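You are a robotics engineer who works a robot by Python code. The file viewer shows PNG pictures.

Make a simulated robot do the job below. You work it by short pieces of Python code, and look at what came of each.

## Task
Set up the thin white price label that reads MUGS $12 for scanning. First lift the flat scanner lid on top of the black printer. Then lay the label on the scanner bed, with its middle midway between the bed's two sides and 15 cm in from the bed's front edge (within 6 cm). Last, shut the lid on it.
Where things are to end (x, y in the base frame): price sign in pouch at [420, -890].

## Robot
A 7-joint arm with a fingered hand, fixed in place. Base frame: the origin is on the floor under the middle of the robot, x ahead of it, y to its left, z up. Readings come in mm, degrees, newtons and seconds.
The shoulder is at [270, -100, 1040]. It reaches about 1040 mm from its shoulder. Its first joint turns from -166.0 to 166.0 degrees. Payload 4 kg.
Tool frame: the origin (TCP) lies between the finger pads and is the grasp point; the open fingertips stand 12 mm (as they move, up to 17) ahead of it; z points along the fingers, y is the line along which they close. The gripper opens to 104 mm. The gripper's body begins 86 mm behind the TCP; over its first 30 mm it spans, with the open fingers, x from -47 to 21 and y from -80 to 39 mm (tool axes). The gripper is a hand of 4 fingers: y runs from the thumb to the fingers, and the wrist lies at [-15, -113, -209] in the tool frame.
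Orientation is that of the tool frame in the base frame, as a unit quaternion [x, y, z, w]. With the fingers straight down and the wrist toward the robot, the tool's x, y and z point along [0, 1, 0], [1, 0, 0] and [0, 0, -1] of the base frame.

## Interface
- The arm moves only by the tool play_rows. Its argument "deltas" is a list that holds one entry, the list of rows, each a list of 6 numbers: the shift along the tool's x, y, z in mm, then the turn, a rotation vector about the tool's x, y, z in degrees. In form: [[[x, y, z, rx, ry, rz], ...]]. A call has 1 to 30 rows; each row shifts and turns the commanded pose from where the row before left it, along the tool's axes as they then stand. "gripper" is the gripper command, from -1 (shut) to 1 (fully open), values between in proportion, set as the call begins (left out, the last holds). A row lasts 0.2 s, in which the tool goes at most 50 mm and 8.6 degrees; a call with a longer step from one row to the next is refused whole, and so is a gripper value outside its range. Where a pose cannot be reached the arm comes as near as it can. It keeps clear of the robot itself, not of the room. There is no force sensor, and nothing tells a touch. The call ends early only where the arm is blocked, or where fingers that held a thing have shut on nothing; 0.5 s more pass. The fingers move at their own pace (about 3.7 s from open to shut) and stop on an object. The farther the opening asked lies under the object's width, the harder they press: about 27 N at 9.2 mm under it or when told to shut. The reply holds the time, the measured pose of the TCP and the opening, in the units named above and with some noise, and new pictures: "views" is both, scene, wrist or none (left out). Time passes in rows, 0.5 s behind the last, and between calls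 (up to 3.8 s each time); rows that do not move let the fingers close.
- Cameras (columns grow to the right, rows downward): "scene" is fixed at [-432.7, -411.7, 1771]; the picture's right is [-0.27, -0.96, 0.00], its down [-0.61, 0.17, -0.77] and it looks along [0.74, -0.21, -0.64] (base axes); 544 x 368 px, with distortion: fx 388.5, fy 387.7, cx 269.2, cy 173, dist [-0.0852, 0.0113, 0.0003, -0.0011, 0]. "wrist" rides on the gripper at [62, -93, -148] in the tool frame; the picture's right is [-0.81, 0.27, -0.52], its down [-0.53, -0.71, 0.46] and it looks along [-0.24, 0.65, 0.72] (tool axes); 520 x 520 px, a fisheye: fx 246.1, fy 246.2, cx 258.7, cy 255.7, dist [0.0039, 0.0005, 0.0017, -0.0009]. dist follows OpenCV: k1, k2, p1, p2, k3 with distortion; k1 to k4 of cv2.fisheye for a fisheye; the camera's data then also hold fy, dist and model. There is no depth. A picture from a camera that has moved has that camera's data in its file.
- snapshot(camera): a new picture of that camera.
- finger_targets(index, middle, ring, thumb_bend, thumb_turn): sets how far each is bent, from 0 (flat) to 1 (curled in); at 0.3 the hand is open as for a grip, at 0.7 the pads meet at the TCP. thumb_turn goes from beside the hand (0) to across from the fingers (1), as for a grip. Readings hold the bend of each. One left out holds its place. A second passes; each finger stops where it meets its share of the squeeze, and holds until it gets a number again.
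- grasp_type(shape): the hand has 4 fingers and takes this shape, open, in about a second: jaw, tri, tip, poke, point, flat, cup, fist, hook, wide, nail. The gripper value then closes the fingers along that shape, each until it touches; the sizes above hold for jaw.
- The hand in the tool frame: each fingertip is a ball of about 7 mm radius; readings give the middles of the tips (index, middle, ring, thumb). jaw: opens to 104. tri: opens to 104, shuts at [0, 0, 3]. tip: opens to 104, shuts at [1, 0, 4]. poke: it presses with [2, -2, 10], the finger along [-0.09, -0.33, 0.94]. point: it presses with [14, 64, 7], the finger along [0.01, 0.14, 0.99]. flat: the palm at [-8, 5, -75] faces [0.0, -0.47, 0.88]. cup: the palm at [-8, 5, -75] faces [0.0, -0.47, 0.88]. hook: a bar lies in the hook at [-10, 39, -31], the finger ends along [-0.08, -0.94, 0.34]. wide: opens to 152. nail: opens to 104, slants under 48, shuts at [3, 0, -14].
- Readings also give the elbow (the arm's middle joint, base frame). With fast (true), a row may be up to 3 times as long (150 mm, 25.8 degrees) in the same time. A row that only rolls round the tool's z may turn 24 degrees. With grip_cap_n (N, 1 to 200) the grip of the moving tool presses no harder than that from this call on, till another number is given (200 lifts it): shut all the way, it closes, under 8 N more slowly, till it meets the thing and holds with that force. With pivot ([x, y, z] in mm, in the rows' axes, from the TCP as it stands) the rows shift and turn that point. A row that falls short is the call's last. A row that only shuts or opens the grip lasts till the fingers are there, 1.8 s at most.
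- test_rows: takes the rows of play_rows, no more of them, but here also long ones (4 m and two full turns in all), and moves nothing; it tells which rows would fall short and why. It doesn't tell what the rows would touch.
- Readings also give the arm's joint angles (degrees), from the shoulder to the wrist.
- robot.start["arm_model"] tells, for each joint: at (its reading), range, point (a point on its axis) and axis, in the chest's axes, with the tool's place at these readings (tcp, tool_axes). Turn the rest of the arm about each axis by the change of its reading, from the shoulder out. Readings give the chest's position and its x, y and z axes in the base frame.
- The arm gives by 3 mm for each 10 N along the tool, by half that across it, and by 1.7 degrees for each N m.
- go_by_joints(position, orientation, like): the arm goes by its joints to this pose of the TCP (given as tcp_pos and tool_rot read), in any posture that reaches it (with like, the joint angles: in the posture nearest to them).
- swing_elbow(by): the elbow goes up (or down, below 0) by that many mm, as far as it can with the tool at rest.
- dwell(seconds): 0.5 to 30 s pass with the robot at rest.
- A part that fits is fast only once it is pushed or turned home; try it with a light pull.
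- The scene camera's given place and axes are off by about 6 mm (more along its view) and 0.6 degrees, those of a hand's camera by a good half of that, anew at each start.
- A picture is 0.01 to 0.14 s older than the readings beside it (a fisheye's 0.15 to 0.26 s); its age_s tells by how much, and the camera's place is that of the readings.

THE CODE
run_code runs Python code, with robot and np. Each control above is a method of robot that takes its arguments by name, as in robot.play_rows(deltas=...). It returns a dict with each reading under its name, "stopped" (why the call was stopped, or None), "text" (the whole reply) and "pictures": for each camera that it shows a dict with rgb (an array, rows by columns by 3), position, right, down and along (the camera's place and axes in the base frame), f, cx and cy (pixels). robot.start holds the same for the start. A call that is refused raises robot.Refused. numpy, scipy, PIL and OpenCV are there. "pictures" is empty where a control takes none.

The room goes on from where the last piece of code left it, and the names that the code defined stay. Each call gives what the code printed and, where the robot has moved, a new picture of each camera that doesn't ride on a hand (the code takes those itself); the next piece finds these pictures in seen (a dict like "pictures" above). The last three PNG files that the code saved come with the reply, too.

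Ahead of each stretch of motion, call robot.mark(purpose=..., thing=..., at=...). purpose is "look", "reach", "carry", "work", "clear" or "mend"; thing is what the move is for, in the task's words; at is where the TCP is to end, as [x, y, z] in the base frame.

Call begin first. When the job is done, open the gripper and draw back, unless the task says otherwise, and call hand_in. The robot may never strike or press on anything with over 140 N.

Request:
begin()

```text
The code runs in /workdir/runs/start0.
time_s: 0.0
tcp_pos: [821.9, -216.3, 1274.3]
tool_rot: [0.707, 0.707, 0.0, -0.001]
gripper_width: 103.7
shape: jaw
bend: [0.3, 0.3, 0.3, 0.3, 0.97]
fingertips: [[6.2, 58.3, 3.3], [-10.8, 58.5, 4.0], [-27.7, 58.6, 0.2], [0.2, -58.5, 2.1]]
joint angles: [14.5, 5.2, -2.2, 86.7, 12.7, 52.9, -21.1]
elbow: [346.7, -123.3, 1461.2]
chest position: [272.5, -0.1, 1038.2]
chest axes: [[1.0, 0.0, -0.0016], [0.0, 1.0, 0.001], [0.0016, -0.001, 1.0]]
at 0 s; pictures: scene
```

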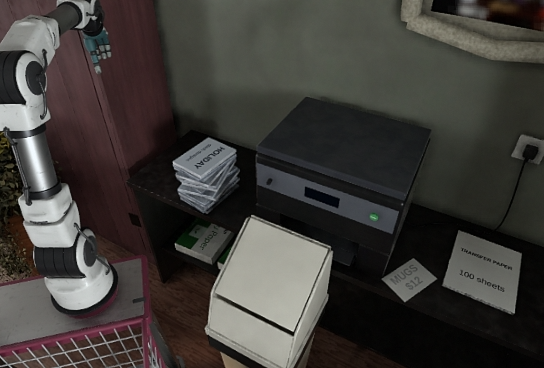

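```python
import cv2, json
from PIL import Image
s=robot.start
print(s.keys())
print(s['text'])
print(s['arm_model'])
for k,v in s['pictures'].items():
    print(k,{a:b for a,b in v.items() if a!='rgb'})
im=s['pictures']['scene']['rgb']
Image.fromarray(im).resize((1632,1104),Image.LANCZOS).save('scene0.png')
w=robot.snapshot(camera='wrist')
print({a:b for a,b in w['pictures']['wrist'].items() if a!='rgb'})
Image.fromarray(w['pictures']['wrist']['rgb']).resize((1040,1040),Image.LANCZOS).save('wrist0.png')
```

```text
dict_keys(['stopped', 'text', 'time_s', 'tcp_pos', 'tool_rot', 'gripper_width', 'shape', 'bend', 'fingertips', 'joint angles', 'elbow', 'chest position', 'chest axes', 'pictures', 'arm_model'])
time_s: 0.0
tcp_pos: [821.9, -216.3, 1274.3]
tool_rot: [0.707, 0.707, 0.0, -0.001]
gripper_width: 103.7
shape: jaw
bend: [0.3, 0.3, 0.3, 0.3, 0.97]
fingertips: [[6.2, 58.3, 3.3], [-10.8, 58.5, 4.0], [-27.7, 58.6, 0.2], [0.2, -58.5, 2.1]]
joint angles: [14.5, 5.2, -2.2, 86.7, 12.7, 52.9, -21.1]
elbow: [346.7, -123.3, 1461.2]
chest position: [272.5, -0.1, 1038.2]
chest axes: [[1.0, 0.0, -0.0016], [0.0, 1.0, 0.001], [0.0016, -0.001, 1.0]]
{'at': [14.48, 5.19, -2.22, 86.68, 12.72, 52.94, -21.08], 'range': [[-164.0, 164.0], [-84.0, 118.0], [-147.0, 147.0], [2.0, 147.0], [-164.0, 164.0], [-115.0, 115.0], [-172.0, 172.0]], 'point': [[-1.4, -99.1, -142.8], [-1.7, -98.9, 1.2], [9.2, -101.7, 127.9], [73.0, -119.6, 420.0], [189.4, -154.3, 456.3], [434.2, -227.7, 448.5], [476.4, -227.8, 392.7]], 'axis': [[0.0016, -0.001, -1.0], [0.2501, 0.9682, -0.0006], [0.0859, -0.0216, 0.9961], [0.2872, 0.9579, -0.004], [0.9574, -0.2872, -0.0307], [0.2869, 0.9333, 0.2162], [0.6035, -0.0009, -0.7973]], 'slides': [False, False, False, False, False, False, False], 'tcp': [548.1, -213.0, 239.5], 'tool_axes':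 [[0.0, 1.0, -0.001], [1.0, 0.0, 0.0022], [0.0022, -0.001, -1.0]]}
scene {'position': array([-432.7, -411.7, 1771. ]), 'right': array([-0.2719, -0.9623,  0.    ]), 'down': array([-0.6132,  0.1733, -0.7707]), 'along': array([ 0.7416, -0.2096, -0.6372]), 'f': 388.5, 'cx': 269.2, 'cy': 173.0, 'fy': 387.7, 'dist': array([-0.0852,  0.0113,  0.0003, -0.0011,  0.    ]), 'model': 'radial', 'age_s': 0.032}
wrist {'position': array([ 730. , -154.4, 1423.3]), 'right': array([ 0.2765, -0.8109,  0.5157]), 'down': array([-0.7135, -0.5327, -0.4552]), 'along': array([ 0.6438, -0.2421, -0.7259]), 'f': 246.1, 'cx': 258.7, 'cy': 255.7, 'fy': 246.2, 'dist': array([ 0.0039,  0.0005,  0.0017, -0.0009]), 'model': 'fisheye', 'age_s': 0.194}
{'position': array([ 730. , -154.4, 1423.3]), 'right': array([ 0.2765, -0.8109,  0.5157]), 'down': array([-0.7135, -0.5327, -0.4552]), 'along': array([ 0.6438, -0.2421, -0.7259]), 'f': 246.1, 'cx': 258.7, 'cy': 255.7, 'fy': 246.2, 'dist': array([ 0.0039,  0.0005,  0.0017, -0.0009]), 'model': 'fisheye', 'age_s': 0.194}
at 0 s; pictures: scene0.png, wrist0.png
```

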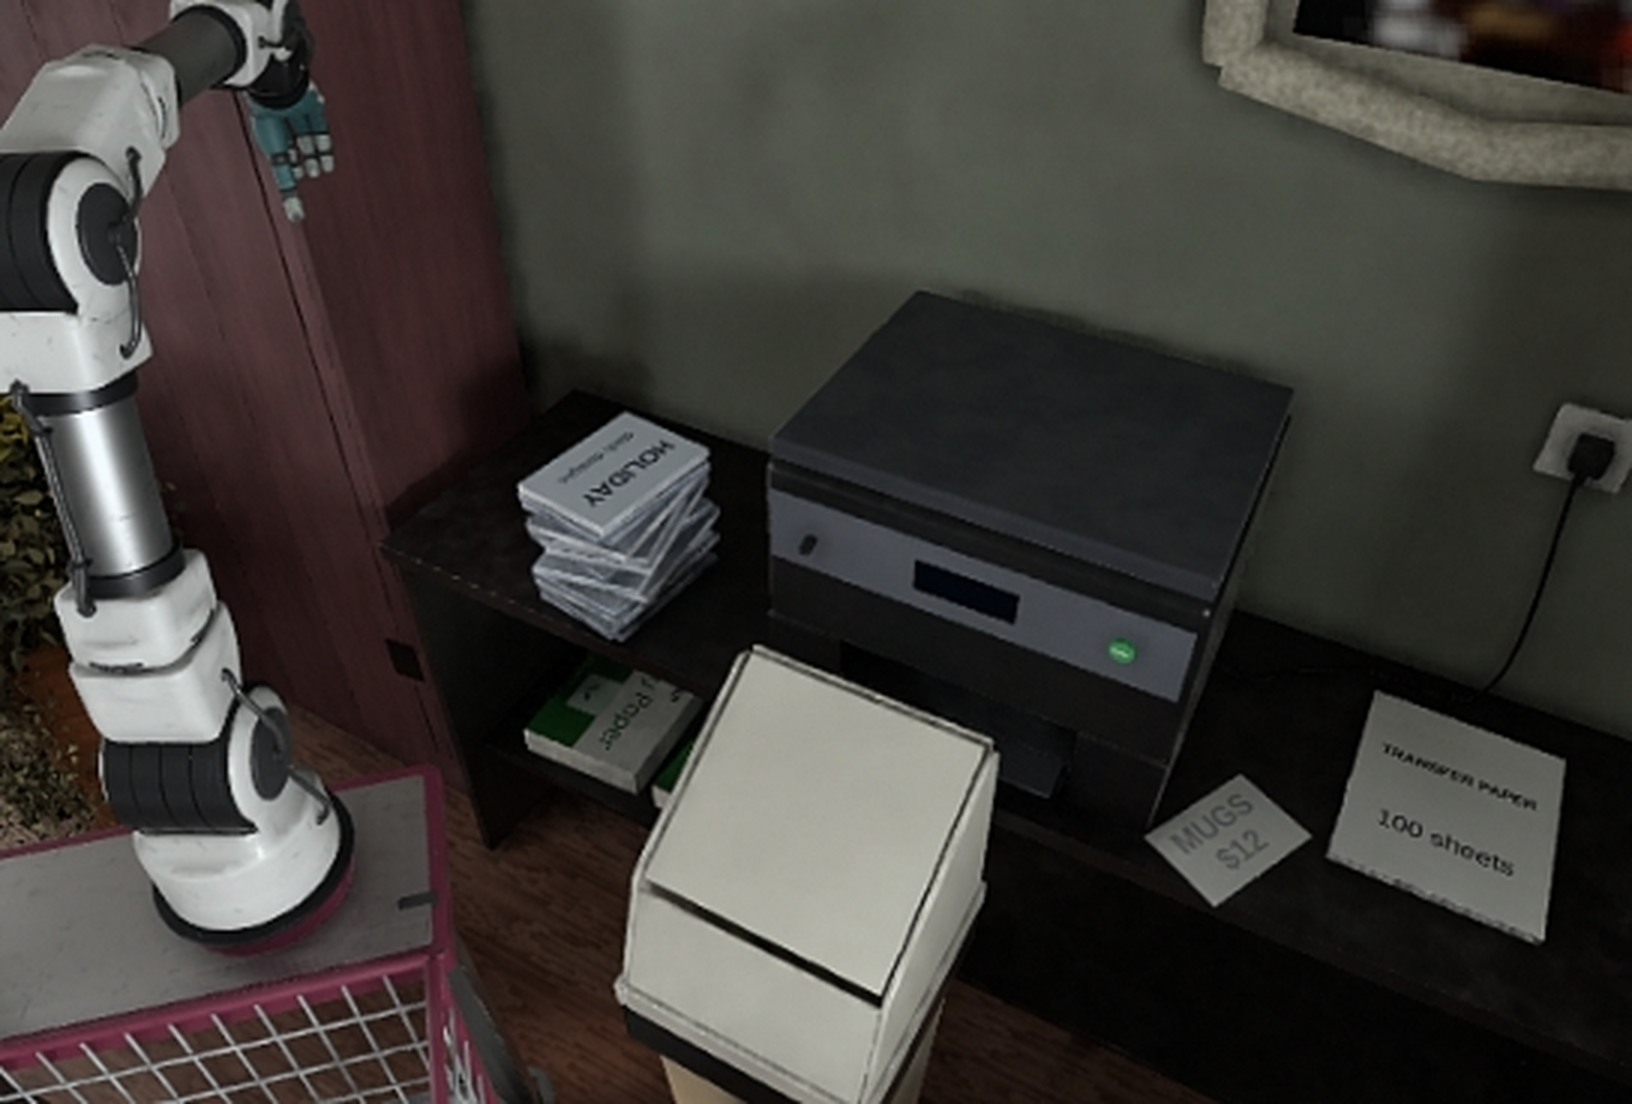

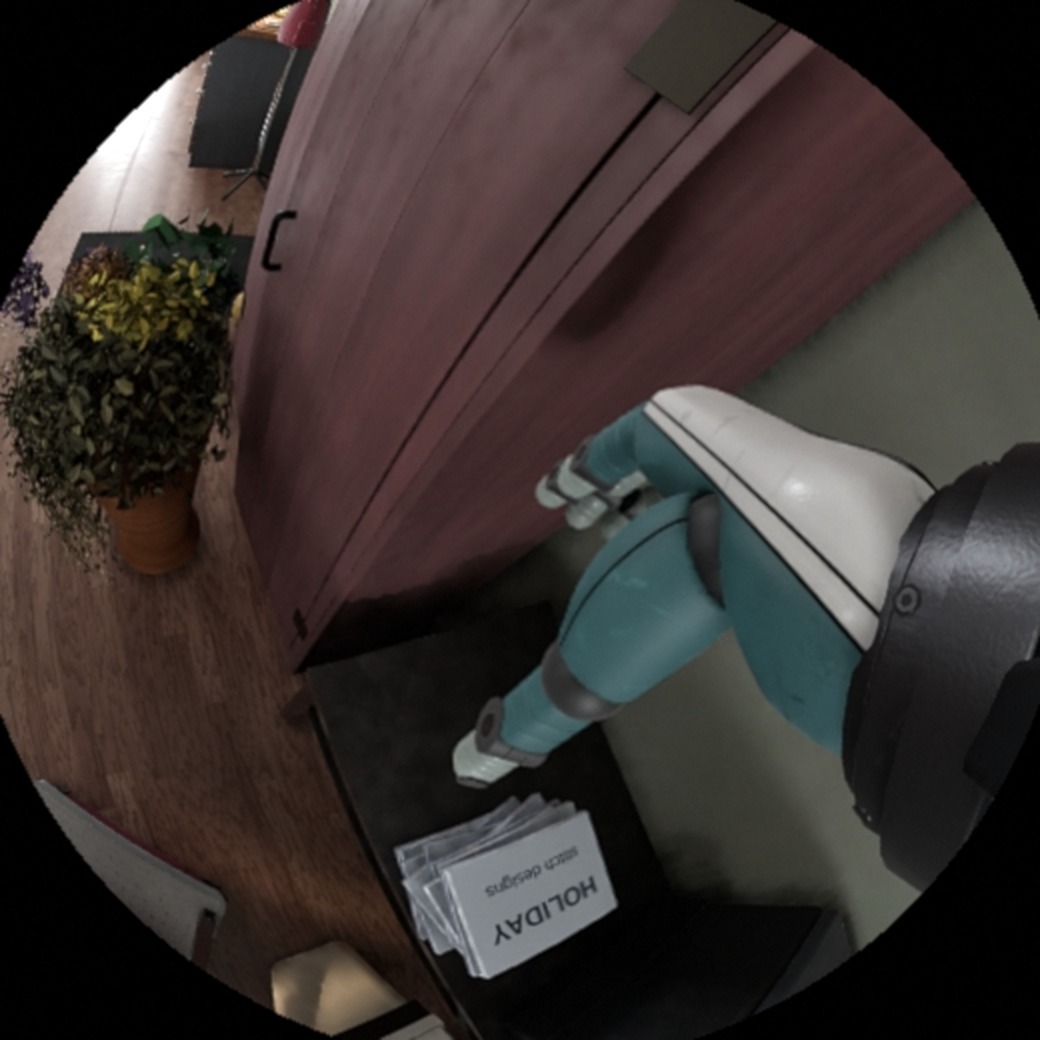

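```python
from scipy.spatial.transform import Rotation as Rot
def avg(cam,n=12):
    ims=[];p=None
    for i in range(n):
        p=robot.snapshot(camera=cam)['pictures'][cam]; ims.append(p['rgb'].astype(float))
    p=dict(p); p['rgb']=np.mean(ims,0); return p
def K(c): return np.array([[c['f'],0,c['cx']],[0,c.get('fy',c['f']),c['cy']],[0,0,1.]])
def Rc(c): return np.array([c['right'],c['down'],c['along']],float)
def ray(c,u,v):
    pt=np.array([[[u,v]]],float)
    if c['model']=='fisheye':
        x=(u-c['cx'])/c['f'];y=(v-c['cy'])/c['fy'];td=np.hypot(x,y);t=td;k=c['dist']
        for _ in range(20): t=td/(1+k[0]*t**2+k[1]*t**4+k[2]*t**6+k[3]*t**8)
        d=np.array([np.sin(t)*x/td,np.sin(t)*y/td,np.cos(t)])
    else:
        q=cv2.undistortPoints(pt,K(c),np.array(c['dist'],float))[0,0]; d=np.array([q[0],q[1],1.])
    d=Rc(c).T@d; return d/np.linalg.norm(d)
def atz(c,u,v,z):
    d=ray(c,u,v);o=np.array(c['position'],float);return o+d*(z-o[2])/d[2]
def proj(c,P):
    P=np.atleast_2d(np.array(P,float)); Q=(P-np.array(c['position']))@Rc(c).T
    if c['model']=='fisheye':
        r=np.hypot(Q[:,0],Q[:,1]);t=np.arctan2(r,Q[:,2]);k=c['dist'];td=t*(1+k[0]*t**2+k[1]*t**4+k[2]*t**6+k[3]*t**8)
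        return np.c_[c['cx']+c['f']*td*Q[:,0]/r,c['cy']+c['fy']*td*Q[:,1]/r]
    return cv2.projectPoints(Q,np.zeros(3),np.zeros(3),K(c),np.array(c['dist'],float))[0][:,0]
def crop(c,x0,y0,x1,y1,s,name,g=0.5,gain=1.0,grid=10,pts=None,lines=None):
    im=np.clip((np.asarray(c['rgb'],float)[y0:y1,x0:x1]/255*gain),0,1)**g*255
    im=np.clip(cv2.resize(im,None,fx=s,fy=s,interpolation=cv2.INTER_CUBIC),0,255).astype(np.uint8).copy()
    T=lambda u,v:(int(round((u-x0+.5)*s-.5)),int(round((v-y0+.5)*s-.5)))
    if grid:
        for u in range((x0//grid+1)*grid,x1,grid):
            cv2.line(im,(T(u,0)[0],0),(T(u,0)[0],8),(255,255,0),1); cv2.putText(im,str(u),(T(u,0)[0]-12,20),0,0.38,(255,255,0),1)
        for v in range((y0//grid+1)*grid,y1,grid):
            cv2.line(im,(0,T(0,v)[1]),(8,T(0,v)[1]),(255,255,0),1); cv2.putText(im,str(v),(10,T(0,v)[1]+4),0,0.38,(255,255,0),1)
    if pts is not None:
        for u,v in pts: cv2.circle(im,T(u,v),3,(255,0,0),-1)
    if lines is not None:
        for L in lines:
            for a,b in zip(L[:-1],L[1:]): cv2.line(im,T(*a),T(*b),(0,255,0),1)
    Image.fromarray(im).save(name)
S0=avg('scene',16); W0=avg('wrist',8)
crop(S0,245,85,445,300,6,'a.png',g=0.5,gain=1.5)
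crop(S0,360,215,530,335,8,'b.png',g=0.5,gain=1.2)
crop(S0,0,0,544,368,3,'c.png',g=0.45,gain=1.2,grid=20)
print(robot.snapshot(camera='scene')['text'])
```

```text
taken
at 0 s; pictures: a.png, b.png, c.png
```

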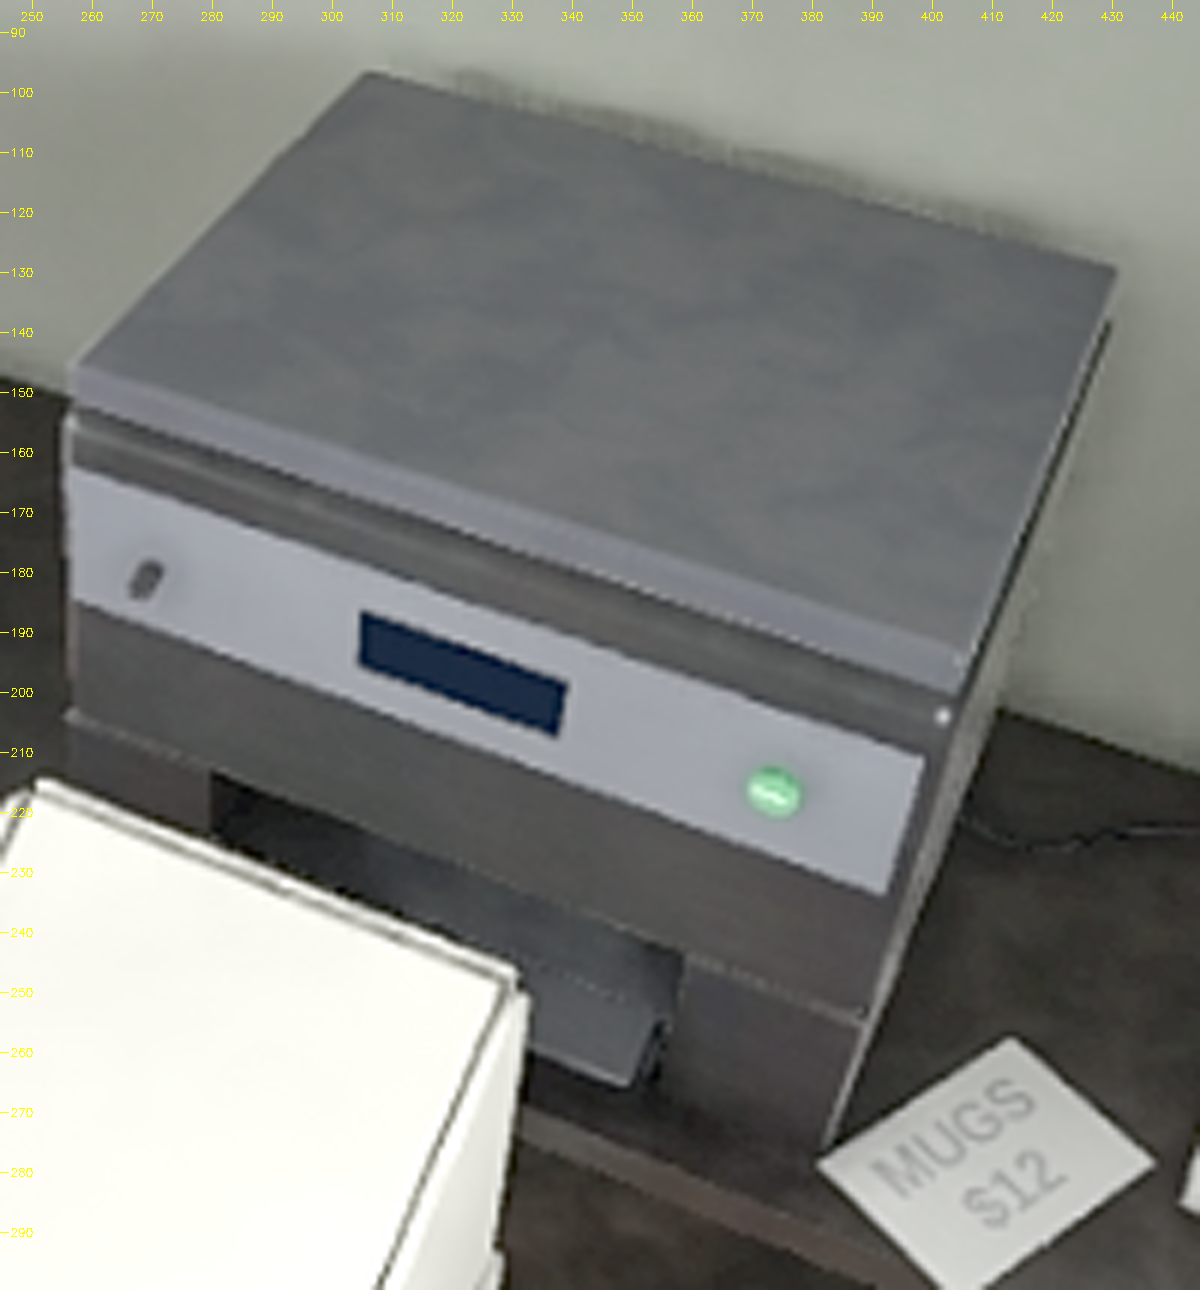

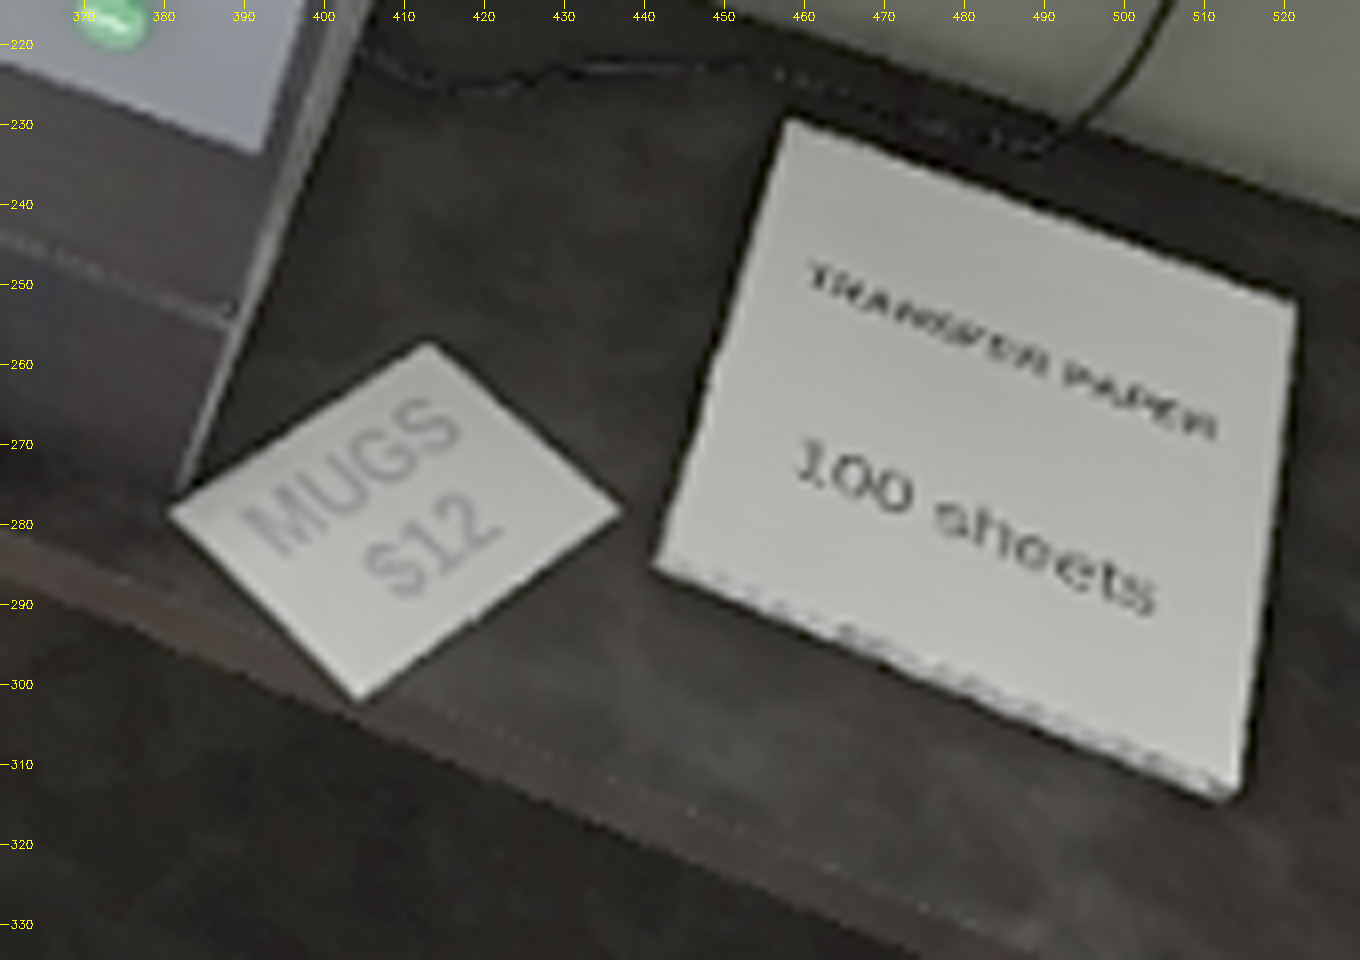

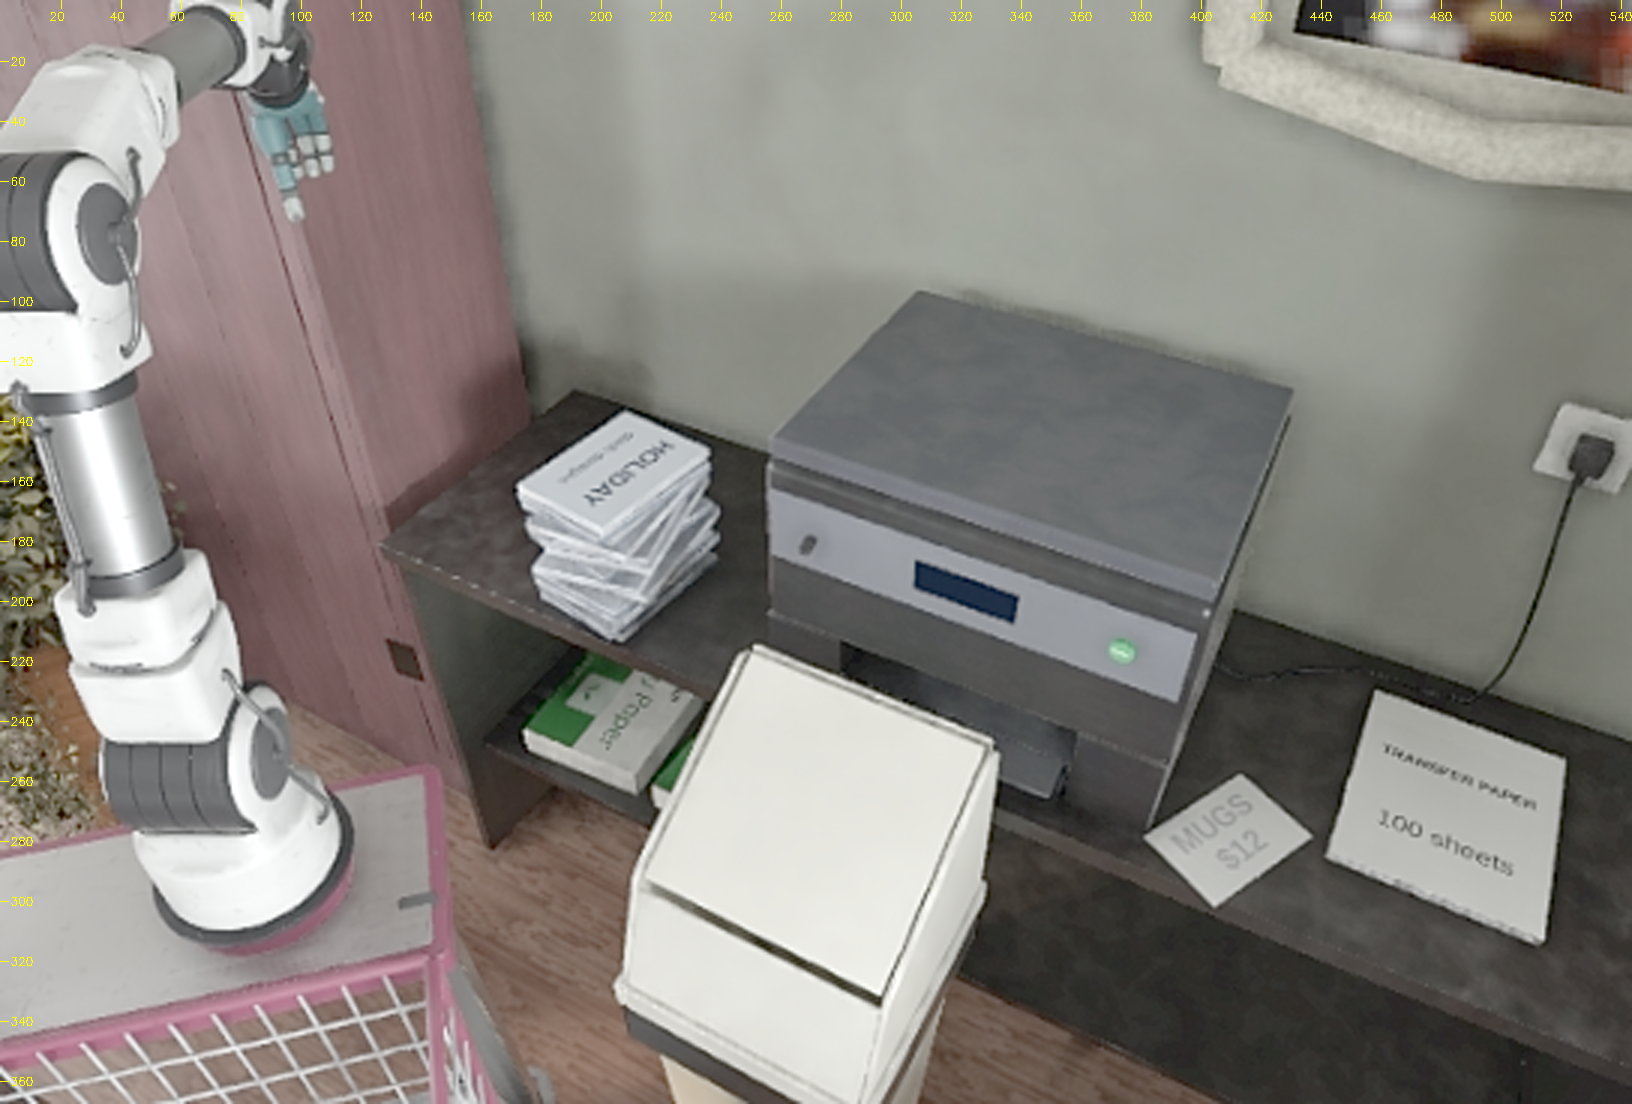

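```python
crop(W0,130,280,450,520,4,'a.png',g=0.45,gain=1.6,grid=20)
crop(S0,115,120,265,300,7,'b.png',g=0.5,gain=1.3)
```

```text
at 0 s; pictures: a.png, b.png
```

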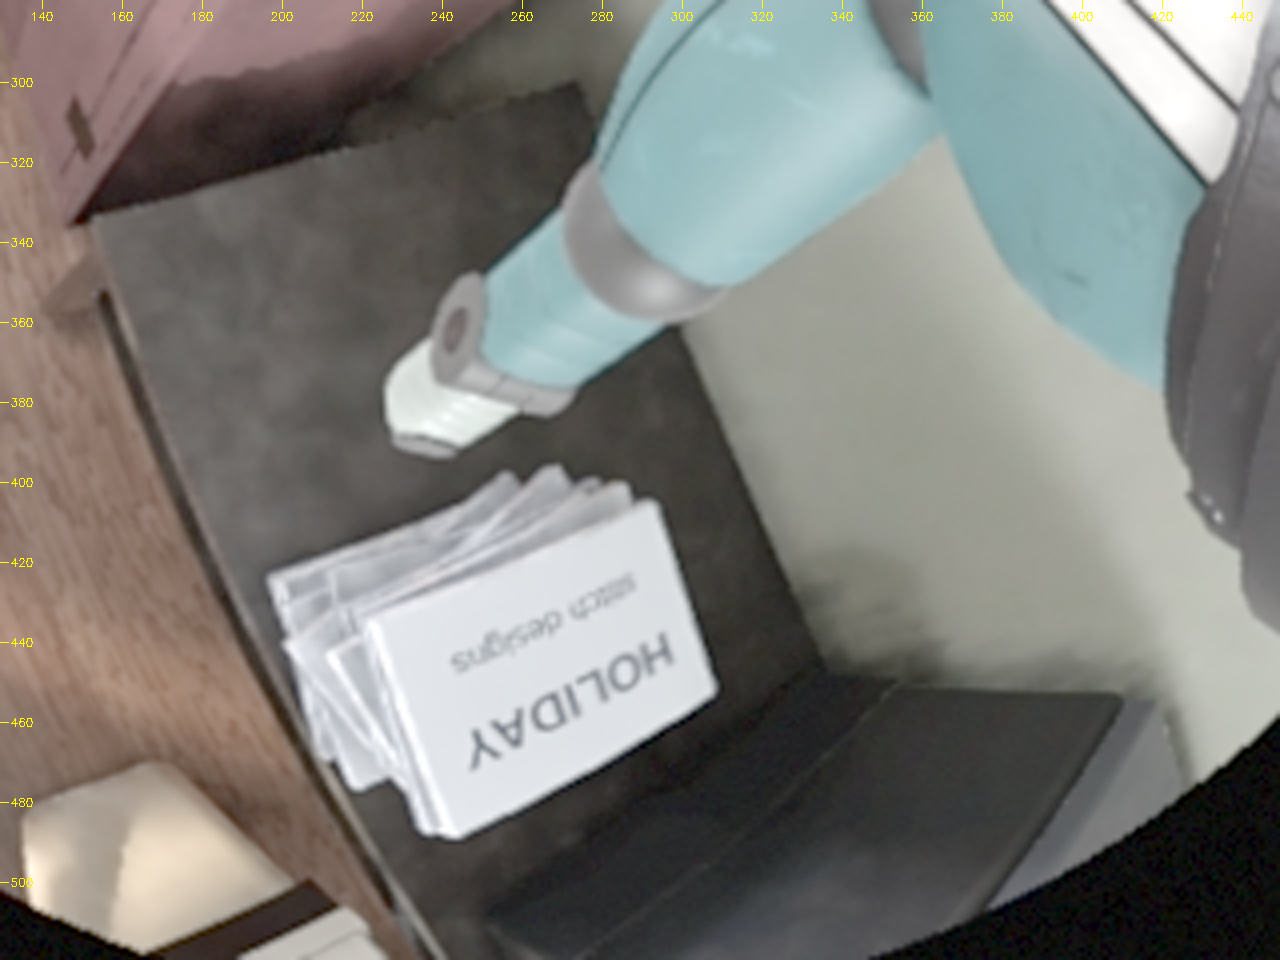

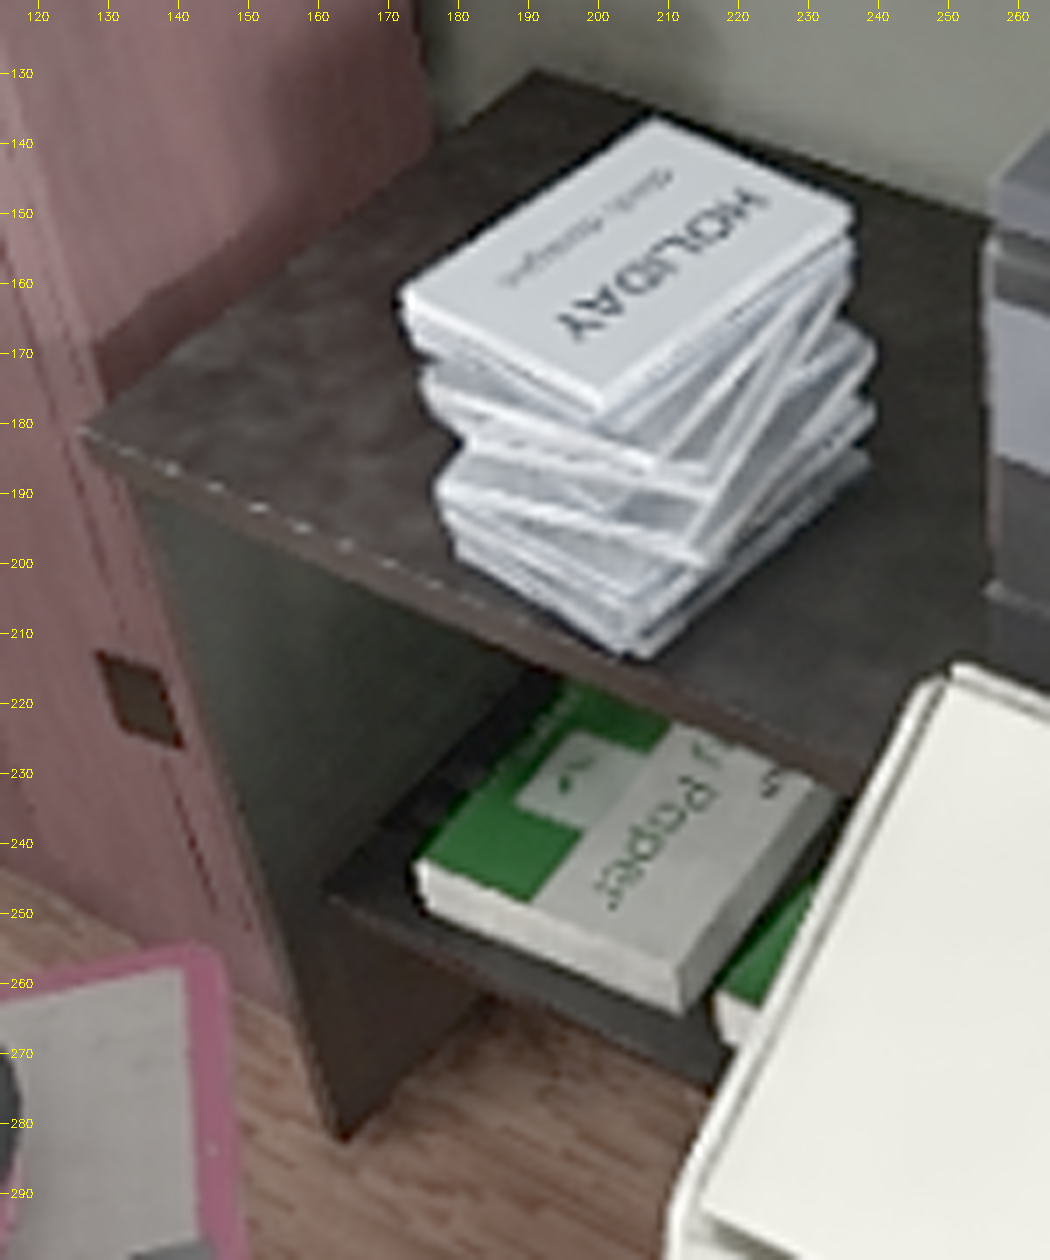

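```python
np.set_printoptions(precision=1,suppress=True)
def tri(obs):
    A=np.zeros((3,3));b=np.zeros(3)
    for c,u,v in obs:
        d=ray(c,u,v);M=np.eye(3)-np.outer(d,d);A+=M;b+=M@np.array(c['position'])
    P=np.linalg.solve(A,b)
    e=[np.linalg.norm(np.cross(P-c['position'],ray(c,u,v))) for c,u,v in obs]
    return P,np.round(e,1)
pairs={'shelfFL':((126.3,181),(151.5,333.8)),'shelfBL':((191,129.3),(274,300)),
'cd1':((208,136.3),(294,404.5)),'cd2':((236.4,149.7),(309,452)),'cd3':((200,177),(243,488.5)),'cd4':((172,161),(224,434)),
'lidBLtop':((306,96.5),(418.5,455))}
for k,(a,b) in pairs.items(): print(k,*tri([(S0,*a),(W0,*b)]))
print('floor',atz(S0,164,282.5,0))
for z in (760,800,840,880,920):
    P=[atz(S0,*p,z) for p in [(257.5,145),(405.5,194),(431,129.5),(306,96.5)]]
    print(z,np.array(P)[:,:2].tolist().__repr__()[:0],[p[:2] for p in P],[round(np.linalg.norm(P[i]-P[(i+1)%4])) for i in range(4)],np.mean(P,0))
print(proj(S0,[[821.9-58.5,-216.1,1272],[821.9+58.3,-210,1271],[880,-244,1274]]))
crop(S0,70,20,130,90,12,'a.png',g=0.7,pts=proj(S0,[[821.9-58.5,-216.1,1272],[821.9+58.3,-210,1271],[880,-244,1274]]))
```

```text
shelfFL [ 886.9 -174.1  733.3] [3.5 3.5]
shelfBL [1182.4 -482.7  752.5] [8.7 8.7]
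cd1 [ 825.5 -527.   934.8] [6.9 6.9]
cd2 [ 716.4 -615.   930.3] [7.1 7.1]
cd3 [ 599.4 -465.2  926.8] [7.4 7.4]
cd4 [ 712.3 -380.6  928.4] [6.9 6.9]
lidBLtop [ 729.5 -878.4 1102.9] [4.1 4.1]
floor [ 890.6 -197.7   -0. ]
760  [array([ 947.9, -747.5]), array([  477.2, -1217.9]), array([  849.3, -1584.9]), array([ 1314.6, -1112. ])] [665, 523, 663, 517] [  897.2 -1165.6   760. ]
800  [array([ 893.3, -734.2]), array([  441.2, -1186. ]), array([  798.5, -1538.5]), array([ 1245.5, -1084.3])] [639, 502, 637, 497] [  844.6 -1135.8   800. ]
840  [array([ 838.7, -720.9]), array([  405.2, -1154.1]), array([  747.8, -1492.1]), array([ 1176.3, -1056.6])] [613, 481, 611, 476] [  792.  -1105.9   840. ]
880  [array([ 784. , -707.6]), array([  369.2, -1122.2]), array([  697.1, -1445.7]), array([ 1107.2, -1028.9])] [587, 461, 585, 456] [  739.4 -1076.1   880. ]
920  [array([ 729.4, -694.3]), array([  333.2, -1090.3]), array([  646.4, -1399.2]), array([ 1038.1, -1001.2])] [560, 440, 558, 435] [  686.8 -1046.3   920. ]
[[101.3  70.3]
 [101.7  56.4]
 [112.1  54.3]]
at 0 s; pictures: a.png
```

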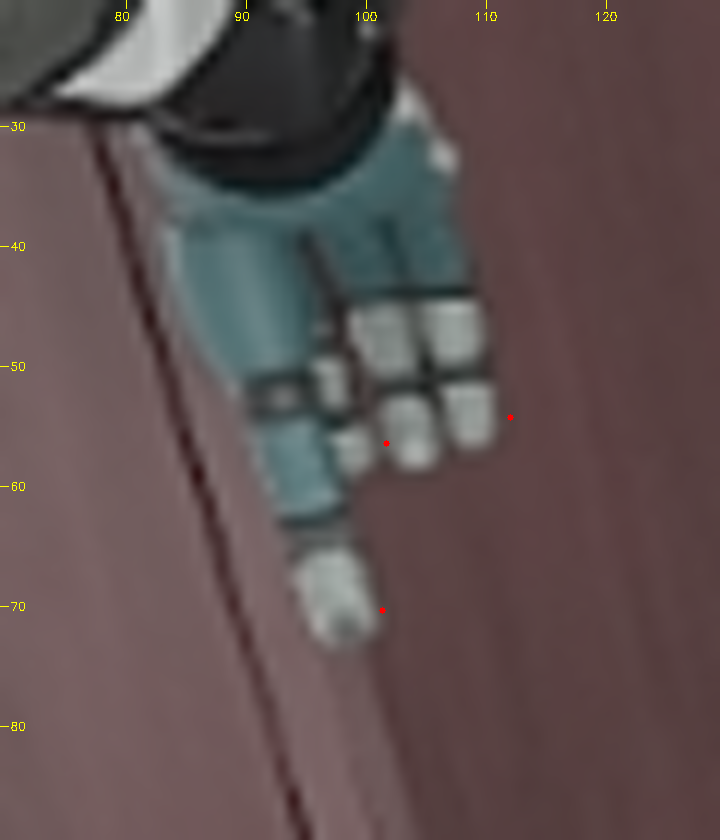

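```python
lab=[(380.5,278.5),(413,257),(437.5,278.3),(404.5,302.3)]
for z in (730,750,770,800,850):
    P=[atz(S0,*p,z) for p in lab]
    print(z,[p[:2] for p in P],[round(np.linalg.norm(P[i]-P[(i+1)%4])) for i in range(4)],np.mean(P,0),np.linalg.norm(np.mean(P,0)-[270,-100,1040]))
    print('  edge',[atz(S0,*p,z)[:2] for p in [(126.3,181),(184,206),(360,280.5),(416,303.5),(487,332)]])
    print('  printerFR',atz(S0,382,276,z))
    P=[atz(S0,*p,z+10) for p in [(441.5,284),(458,229),(522,252),(514.5,312)]]
    print('  paper',[p[:2] for p in P],[round(np.linalg.norm(P[i]-P[(i+1)%4])) for i in range(4)])
for z in (1060,1080,1100,1120):
    P=[atz(S0,*p,z) for p in [(257.5,145),(405.5,194),(431,129.5),(306,96.5)]]
    print(z,[p[:2] for p in P],[round(np.linalg.norm(P[i]-P[(i+1)%4])) for i in range(4)],np.mean(P,0))
```

```text
730 [array([ 171.7, -952.5]), array([  217.7, -1100.3]), array([  118. , -1131.3]), array([  71.9, -982.3])] [155, 104, 156, 104] [  144.8 -1041.6   730. ] 999.1869023561899
  edge [array([ 889.8, -170. ]), array([ 676.4, -386.4]), array([ 183.7, -885.8]), array([   57.8, -1014.1]), array([  -88.8, -1164.6])]
  printerFR [ 178.9 -961.8  730. ]
  paper [array([   90.2, -1124.2]), array([  275.1, -1321.8]), array([  116.4, -1475.9]), array([  -64.9, -1282.1])] [271, 221, 265, 221]
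750 [array([ 160.1, -942.2]), array([  205.2, -1087.1]), array([  107.4, -1117.4]), array([  62.3, -971.3])] [152, 102, 153, 102] [  133.7 -1029.5   750. ] 983.1742792086501
  edge [array([ 864.4, -174.6]), array([ 655.1, -386.9]), array([ 171.8, -876.7]), array([   48.3, -1002.5]), array([  -95.4, -1150.1])]
  printerFR [ 167.2 -951.2  750. ]
  paper [array([   80. , -1110.4]), array([  261.4, -1304.1]), array([  105.7, -1455.3]), array([  -72. , -1265.2])] [265, 217, 260, 217]
770 [array([ 148.4, -931.8]), array([  192.7, -1073.9]), array([   96.9, -1103.6]), array([  52.6, -960.3])] [149, 100, 150, 100] [  122.6 -1017.4   770. ] 967.5887536701239
  edge [array([ 839. , -179.3]), array([ 633.8, -387.4]), array([ 160. , -867.6]), array([  38.9, -990.9]), array([ -102. , -1135.7])]
  printerFR [ 155.4 -940.7  770. ]
  paper [array([   69.9, -1096.6]), array([  247.6, -1286.5]), array([   95.1, -1434.6]), array([  -79.1, -1248.4])] [260, 213, 255, 213]
800 [array([ 131. , -916.2]), array([  174., -1054.]), array([   81. , -1082.9]), array([  38. , -943.9])] [144, 97, 145, 97] [ 106.  -999.2  800. ] 945.0573393398652
  edge [array([ 800.9, -186.3]), array([ 601.8, -388.1]), array([ 142.2, -854. ]), array([  24.8, -973.6]), array([ -111.9, -1114. ])]
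  printerFR [ 137.8 -924.8  800. ]
  paper [array([   54.7, -1075.9]), array([  227., -1260.]), array([   79.1, -1403.6]), array([  -89.8, -1223. ])] [252, 206, 247, 206]
850 [array([ 102. , -890.2]), array([  142.7, -1021. ]), array([   54.5, -1048.3]), array([  13.8, -916.5])] [137, 92, 138, 92] [  78.3 -969.   850. ] 909.9476263480069
  edge [array([ 737.4, -197.9]), array([ 548.6, -389.3]), array([ 112.6, -831.2]), array([   1.2, -944.6]), array([ -128.4, -1077.8])]
  printerFR [ 108.4 -898.4  850. ]
  paper [array([   29.3, -1041.3]), array([  192.7, -1215.9]), array([   52.4, -1352. ]), array([ -107.7, -1180.8])] [239, 195, 234, 196]
1060 [array([ 538.2, -647.8]), array([ 207.2, -978.7]), array([  468.9, -1236.8]), array([ 796.1, -904.2])] [468, 368, 467, 364] [ 502.6 -941.9 1060. ]
1080 [array([ 510.9, -641.2]), array([ 189.2, -962.8]), array([  443.5, -1213.6]), array([ 761.6, -890.3])] [455, 357, 453, 353] [ 476.3 -927.  1080. ]
1100 [array([ 483.6, -634.6]), array([ 171.2, -946.8]), array([  418.1, -1190.4]), array([ 727. , -876.5])] [442, 347, 440, 343] [ 450.  -912.1 1100. ]
1120 [array([ 456.3, -627.9]), array([ 153.2, -930.9]), array([  392.8, -1167.2]), array([ 692.4, -862.6])] [429, 336, 427, 333] [ 423.7 -897.1 1120. ]
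at 0 s; pictures: none, as the robot has not moved
```

```python
print('bin floor',atz(W0,167,470,0),atz(W0,135,485,0),atz(W0,161,472,0))
for z in (600,700,800,900,1000,1100):
    print(z,'rimW',atz(W0,207,500,z),'lidbaseW',atz(W0,216,507,z))
for z in (800,850,900,950,1000,1050,1100,1150):
    a,b=atz(S0,251,215,z),atz(S0,332,246,z)
    c,d=atz(S0,206,328,z),atz(S0,329,294,z)
    print(z,'ridge',a[:2],b[:2],round(np.linalg.norm(a-b)),'rim',c[:2],d[:2],round(np.linalg.norm(c-d)))
def atplane(c,u,v,p0,n):
    d=ray(c,u,v);o=np.array(c['position'],float);return o+d*((np.array(p0)-o)@n)/(d@n)
nn=np.array([0.714,-0.700,0])
for p in [(191,129.3),(256,151),(411,202),(530,242)]:
    q=atz(S0,*p,750);print('back',q,(q-[48.3,-1002.5,750])@nn)
w0=np.array([48.3,-1002.5,750])+nn*450
for p in [(402,20),(407,28),(490,60),(530,150)]: print('wall',atplane(S0,*p,w0,nn))
crop(S0,195,200,345,368,7,'a.png',g=1.2,gain=1.1)
crop(W0,100,440,280,520,7,'b.png',g=0.7,gain=1.3)
```

```text
bin floor [ 361.9 -583.7    0. ] [ 203.9 -452.3    0. ] [ 337.9 -556.9    0. ]
600 rimW [ 444.5 -566.9  600. ] lidbaseW [ 422.5 -607.6  600. ]
700 rimW [ 479.2 -516.8  700. ] lidbaseW [ 459.9 -552.6  700. ]
800 rimW [ 513.8 -466.7  800. ] lidbaseW [ 497.2 -497.5  800. ]
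900 rimW [ 548.5 -416.6  900. ] lidbaseW [ 534.6 -442.5  900. ]
1000 rimW [ 583.2 -366.5 1000. ] lidbaseW [ 571.9 -387.4 1000. ]
1100 rimW [ 617.9 -316.4 1100. ] lidbaseW [ 609.3 -332.4 1100. ]
800 ridge [ 494. -608.] [ 288.1 -824.9] 299 rim [ 116.7 -391.7] [ 125.3 -747.9] 356
850 ridge [ 446.2 -597.9] [ 251.  -803.7] 284 rim [  88.4 -392.8] [  96.6 -730.6] 338
900 ridge [ 398.5 -587.8] [ 213.8 -782.4] 268 rim [  60.1 -393.8] [  67.9 -713.3] 320
950 ridge [ 350.8 -577.7] [ 176.7 -761.1] 253 rim [  31.8 -394.8] [  39.1 -696. ] 301
1000 ridge [ 303.1 -567.5] [ 139.6 -739.8] 237 rim [   3.5 -395.9] [  10.4 -678.6] 283
1050 ridge [ 255.4 -557.4] [ 102.5 -718.5] 222 rim [ -24.8 -396.9] [ -18.3 -661.3] 265
1100 ridge [ 207.7 -547.3] [  65.4 -697.3] 207 rim [ -53.1 -397.9] [ -47.1 -644. ] 246
1150 ridge [ 159.9 -537.2] [  28.3 -676. ] 191 rim [ -81.4 -398.9] [ -75.8 -626.7] 228
back [1175.  -476.2  750. ] 436.063079693286
back [ 919. -733.  750.] 432.9820208706279
back [  440.1 -1222.5   750. ] 433.78112312431654
back [  138.6 -1527.9   750. ] 432.22055580508766
wall [  575.5 -1107.5  1404.3]
wall [  562.1 -1121.2  1383.6]
wall [  387.1 -1299.6  1339.1]
wall [  246.6 -1443.   1091.4]
at 0 s; pictures: a.png, b.png
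```

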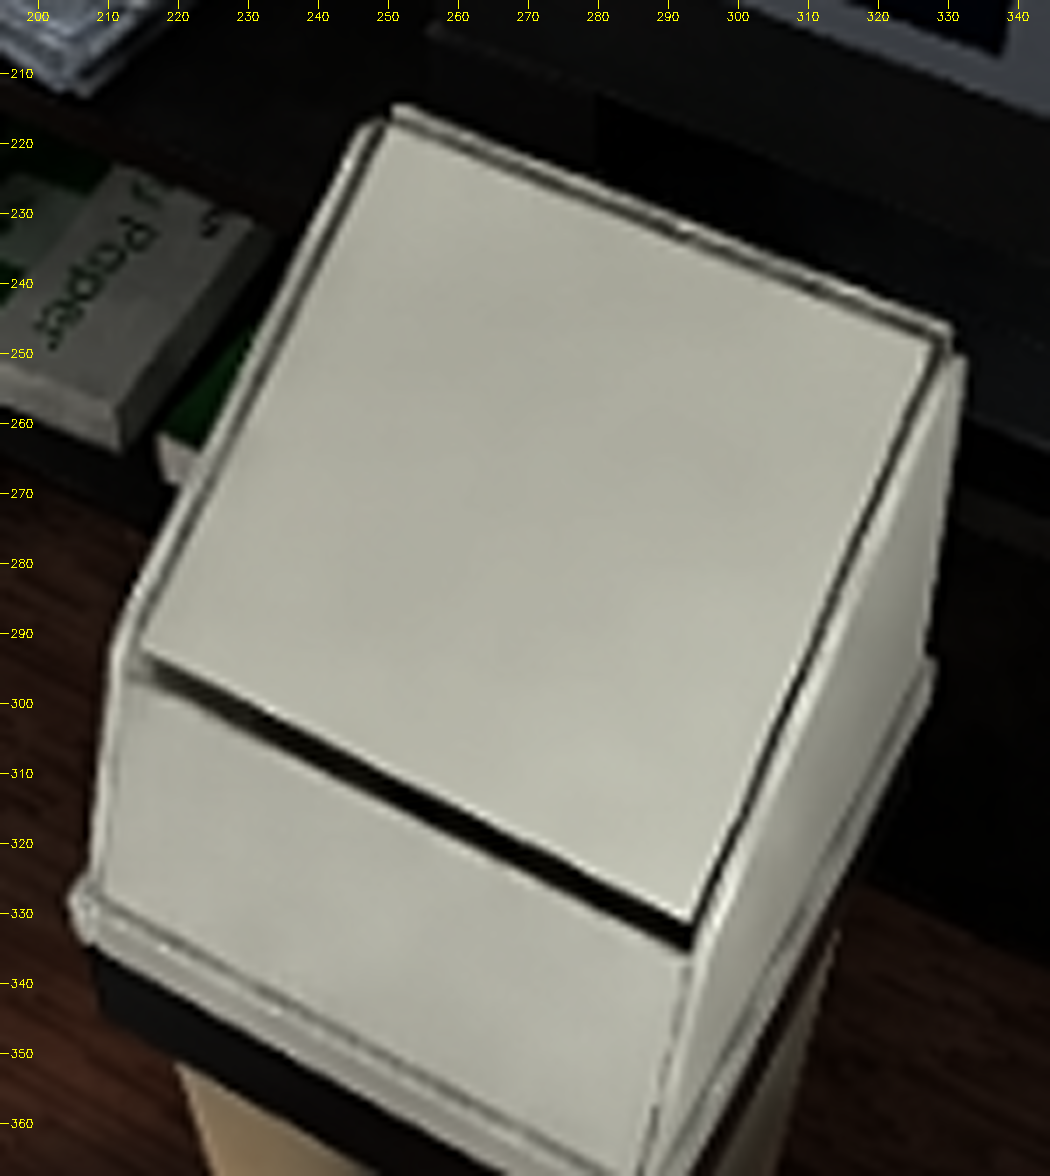

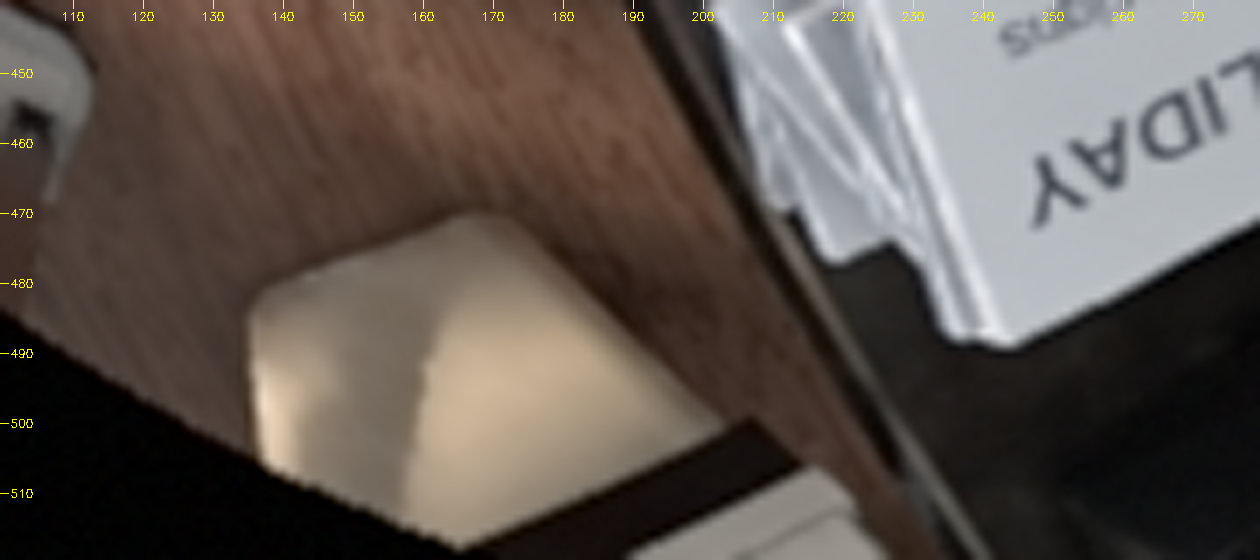

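```python
from scipy.spatial.transform import Slerp
from scipy.optimize import least_squares
from scipy.interpolate import CubicSpline
from scipy.spatial.transform import RotationSpline
am=robot.start['arm_model']; CP=np.array(robot.start['chest position']); CA=np.array(robot.start['chest axes']).T
q0=np.array(am['at']); JP=np.array(am['point']); JA=np.array(am['axis']); JA/=np.linalg.norm(JA,axis=1)[:,None]; JR=np.array(am['range'])
def fk(q):
    R=np.eye(3);t=np.zeros(3);pts=[]
    for i in range(7):
        pts.append(CP+CA@(R@JP[i]+t))
        Ri=Rot.from_rotvec(JA[i]*np.radians(q[i]-q0[i])).as_matrix()
        t=R@(JP[i]-Ri@JP[i])+t;R=R@Ri
    return CP+CA@(R@np.array(am['tcp'])+t),CA@R@np.array(am['tool_axes']).T,np.array(pts)
def ik(p,R,qi,w=0.02):
    def f(q):
        a,b,_=fk(q);return np.r_[a-p,4*np.degrees(Rot.from_matrix(b.T@R).as_rotvec()),w*(q-qi)]
    r=least_squares(f,np.clip(qi,JR[:,0]+.1,JR[:,1]-.1),bounds=(JR[:,0],JR[:,1]))
    return r.x,np.linalg.norm(r.fun[:6])
# shelf frame: X inward, Y to the left, Z up
PO=np.array([48.3,-1002.5,0]); PR=Rot.from_euler('z',-44.4,degrees=True).as_matrix()
def B(p): return PO+np.array(p,float)@PR.T
def Pf(p): return (np.array(p,float)-PO)@PR
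def ori(yaw,pitch,roll=0):
    # roll 0: fingers above, thumb below; 180: thumb above
    R0=np.array([[0,0,1],[1,0,0],[0,1,0.]])
    return PR@Rot.from_euler('ZY',[yaw,pitch],degrees=True).as_matrix()@R0@Rot.from_euler('z',roll,degrees=True).as_matrix()
cmd=[np.array(robot.start['tcp_pos'],float),Rot.from_quat(robot.start['tool_rot']).as_matrix()]
last=robot.start
def rows_from(poses,start=None):
    p,R=start or cmd; out=[]
    for p2,R2 in poses:
        out.append([float(x) for x in np.r_[R.T@(p2-p),np.degrees(Rot.from_matrix(R.T@R2).as_rotvec())]]);p,R=p2,R2
    return out
def path(ways,v=40,w=7,start=None,ease=True):
    W=[tuple(start or cmd)]+list(ways)
    d=[max(np.linalg.norm(b[0]-a[0])/v,np.degrees(Rot.from_matrix(a[1].T@b[1]).magnitude())/w,1e-3) for a,b in zip(W[:-1],W[1:])]
    T=np.r_[0,np.cumsum(d)]
    rs=Rot.from_matrix([x[1] for x in W])
    if len(W)>2:
        from scipy.interpolate import PchipInterpolator
        c0=PchipInterpolator(T,Pf([x[0] for x in W])); cs=lambda t:B(c0(t))
    else: cs=lambda t:W[0][0]+(W[1][0]-W[0][0])*t/T[-1]
    sl=Slerp(T,rs)
    n=max(1,int(np.ceil(T[-1])))+(2 if ease and T[-1]>3 else 0)
    while True:
        sp=np.ones(n)
        if ease and n>5: sp[[0,-1]]=.35;sp[[1,-2]]=.7
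        ts=np.minimum(np.cumsum(sp)/sp.sum()*T[-1],T[-1])
        poses=[(cs(t),sl(t).as_matrix()) for t in ts]
        r=np.array(rows_from(poses,W[0]))
        if np.linalg.norm(r[:,:3],axis=1).max()<49 and np.linalg.norm(r[:,3:],axis=1).max()<8.5: return poses
        n+=1
def state(r=None):
    r=r or last
    p=np.array(r['tcp_pos']);R=Rot.from_quat(r['tool_rot']).as_matrix()
    print('t',r['time_s'],'stopped',r['stopped'],'tcpP',Pf(p),'errP',(p-cmd[0])@PR,'rot err',np.degrees(Rot.from_matrix(cmd[1].T@R).as_rotvec()))
    print(' w',r['gripper_width'],'bend',r['bend'],'q',r['joint angles'],'elbowP',Pf(r['elbow']))
    print(' tips',r['fingertips'],'\n tipsP',[Pf(p+R@np.array(t)) for t in r['fingertips']])
def play(poses,**kw):
    global last
    for i in range(0,len(poses),30):
        ch=poses[i:i+30]
        last=robot.play_rows(deltas=[rows_from(ch)],**kw); kw.pop('gripper',None)
        cmd[0],cmd[1]=ch[-1][0].copy(),ch[-1][1].copy()
        if last['stopped']: print('STOPPED',last['text']);break
    state(); return last
def test(poses):
    r=robot.test_rows(deltas=[rows_from(poses)]);print(r['text']);return r
def sim(poses,q=None,every=3):
    q=np.array(q if q is not None else last['joint angles'],float)
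    for i,(p,R) in enumerate(poses):
        q,e=ik(p,R,q)
        if i%every==0 or i==len(poses)-1:
            pts=fk(q)[2];print(i,'e%.1f'%e,q,'elb',Pf(pts[3]),'wr',Pf(pts[5]),'tcp',Pf(p))
    return q
def tip_pose(tipP,R,tip): return (B(tipP)-R@np.array(tip,float),R)
MID=np.array([-10.8,58.5,4.0])
print(Pf(cmd[0]),Pf([270,-100,1040]))
ps=path([tip_pose([-40,470,1130],ori(-5,38),MID)])
print(len(ps));sim(ps);test(ps)
```

```text
[   2.6 1103.  1274.3] [-473.   799.9 1040. ]
19
0 e0.0 [ 15.3   3.8  -2.8  89.6  13.3  50.7 -22.3] elb [-412.9  832.5 1459.8] wr [ -74.4 1000.1 1477.9] tcp [   1.  1090.3 1270.5]
3 e0.0 [ 18.7  -7.4  -8.1 108.7  17.6  35.2 -30.4] elb [-484.7  789.4 1464.9] wr [-126.2  904.6 1430.6] tcp [ -11.8  992.6 1240.8]
6 e0.0 [ 14.9 -17.1 -22.3 124.8  27.   19.8 -46.2] elb [-543.4  744.  1455.5] wr [-179.7  805.2 1372.2] tcp [ -25.9  884.  1207.8]
9 e0.0 [ -0.9 -29.4 -46.1 136.2  28.    3.6 -58.3] elb [-582.3  649.9 1422.2] wr [-227.   712.4 1308.8] tcp [ -40.1  775.5 1174.8]
12 e0.0 [ -8.3 -45.8 -63.5 142.1  19.1  -9.6 -64.6] elb [-621.2  547.2 1347.5] wr [-266.7  625.5 1241.9] tcp [ -54.2  666.9 1141.9]
15 e0.0 [ -9.3 -63.5 -76.  142.    8.3 -16.4 -70.9] elb [-664.   476.  1237.4] wr [-297.6  543.5 1173.1] tcp [ -68.4  558.4 1108.9]
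18 e0.0 [ -8.5 -75.5 -81.7 138.6   1.3 -17.3 -74.7] elb [-688.5  451.  1150.8] wr [-313.2  489.7 1125.8] tcp [ -78.1  484.2 1086.4]
every row is in reach
fingertips at the last pose, as now bent (base frame): [[360.0, -625.0, 1133.0], [348.0, -638.0, 1133.0], [333.0, -646.0, 1135.0], [308.0, -574.0, 1041.0]]
at 0 s; pictures: scene
```

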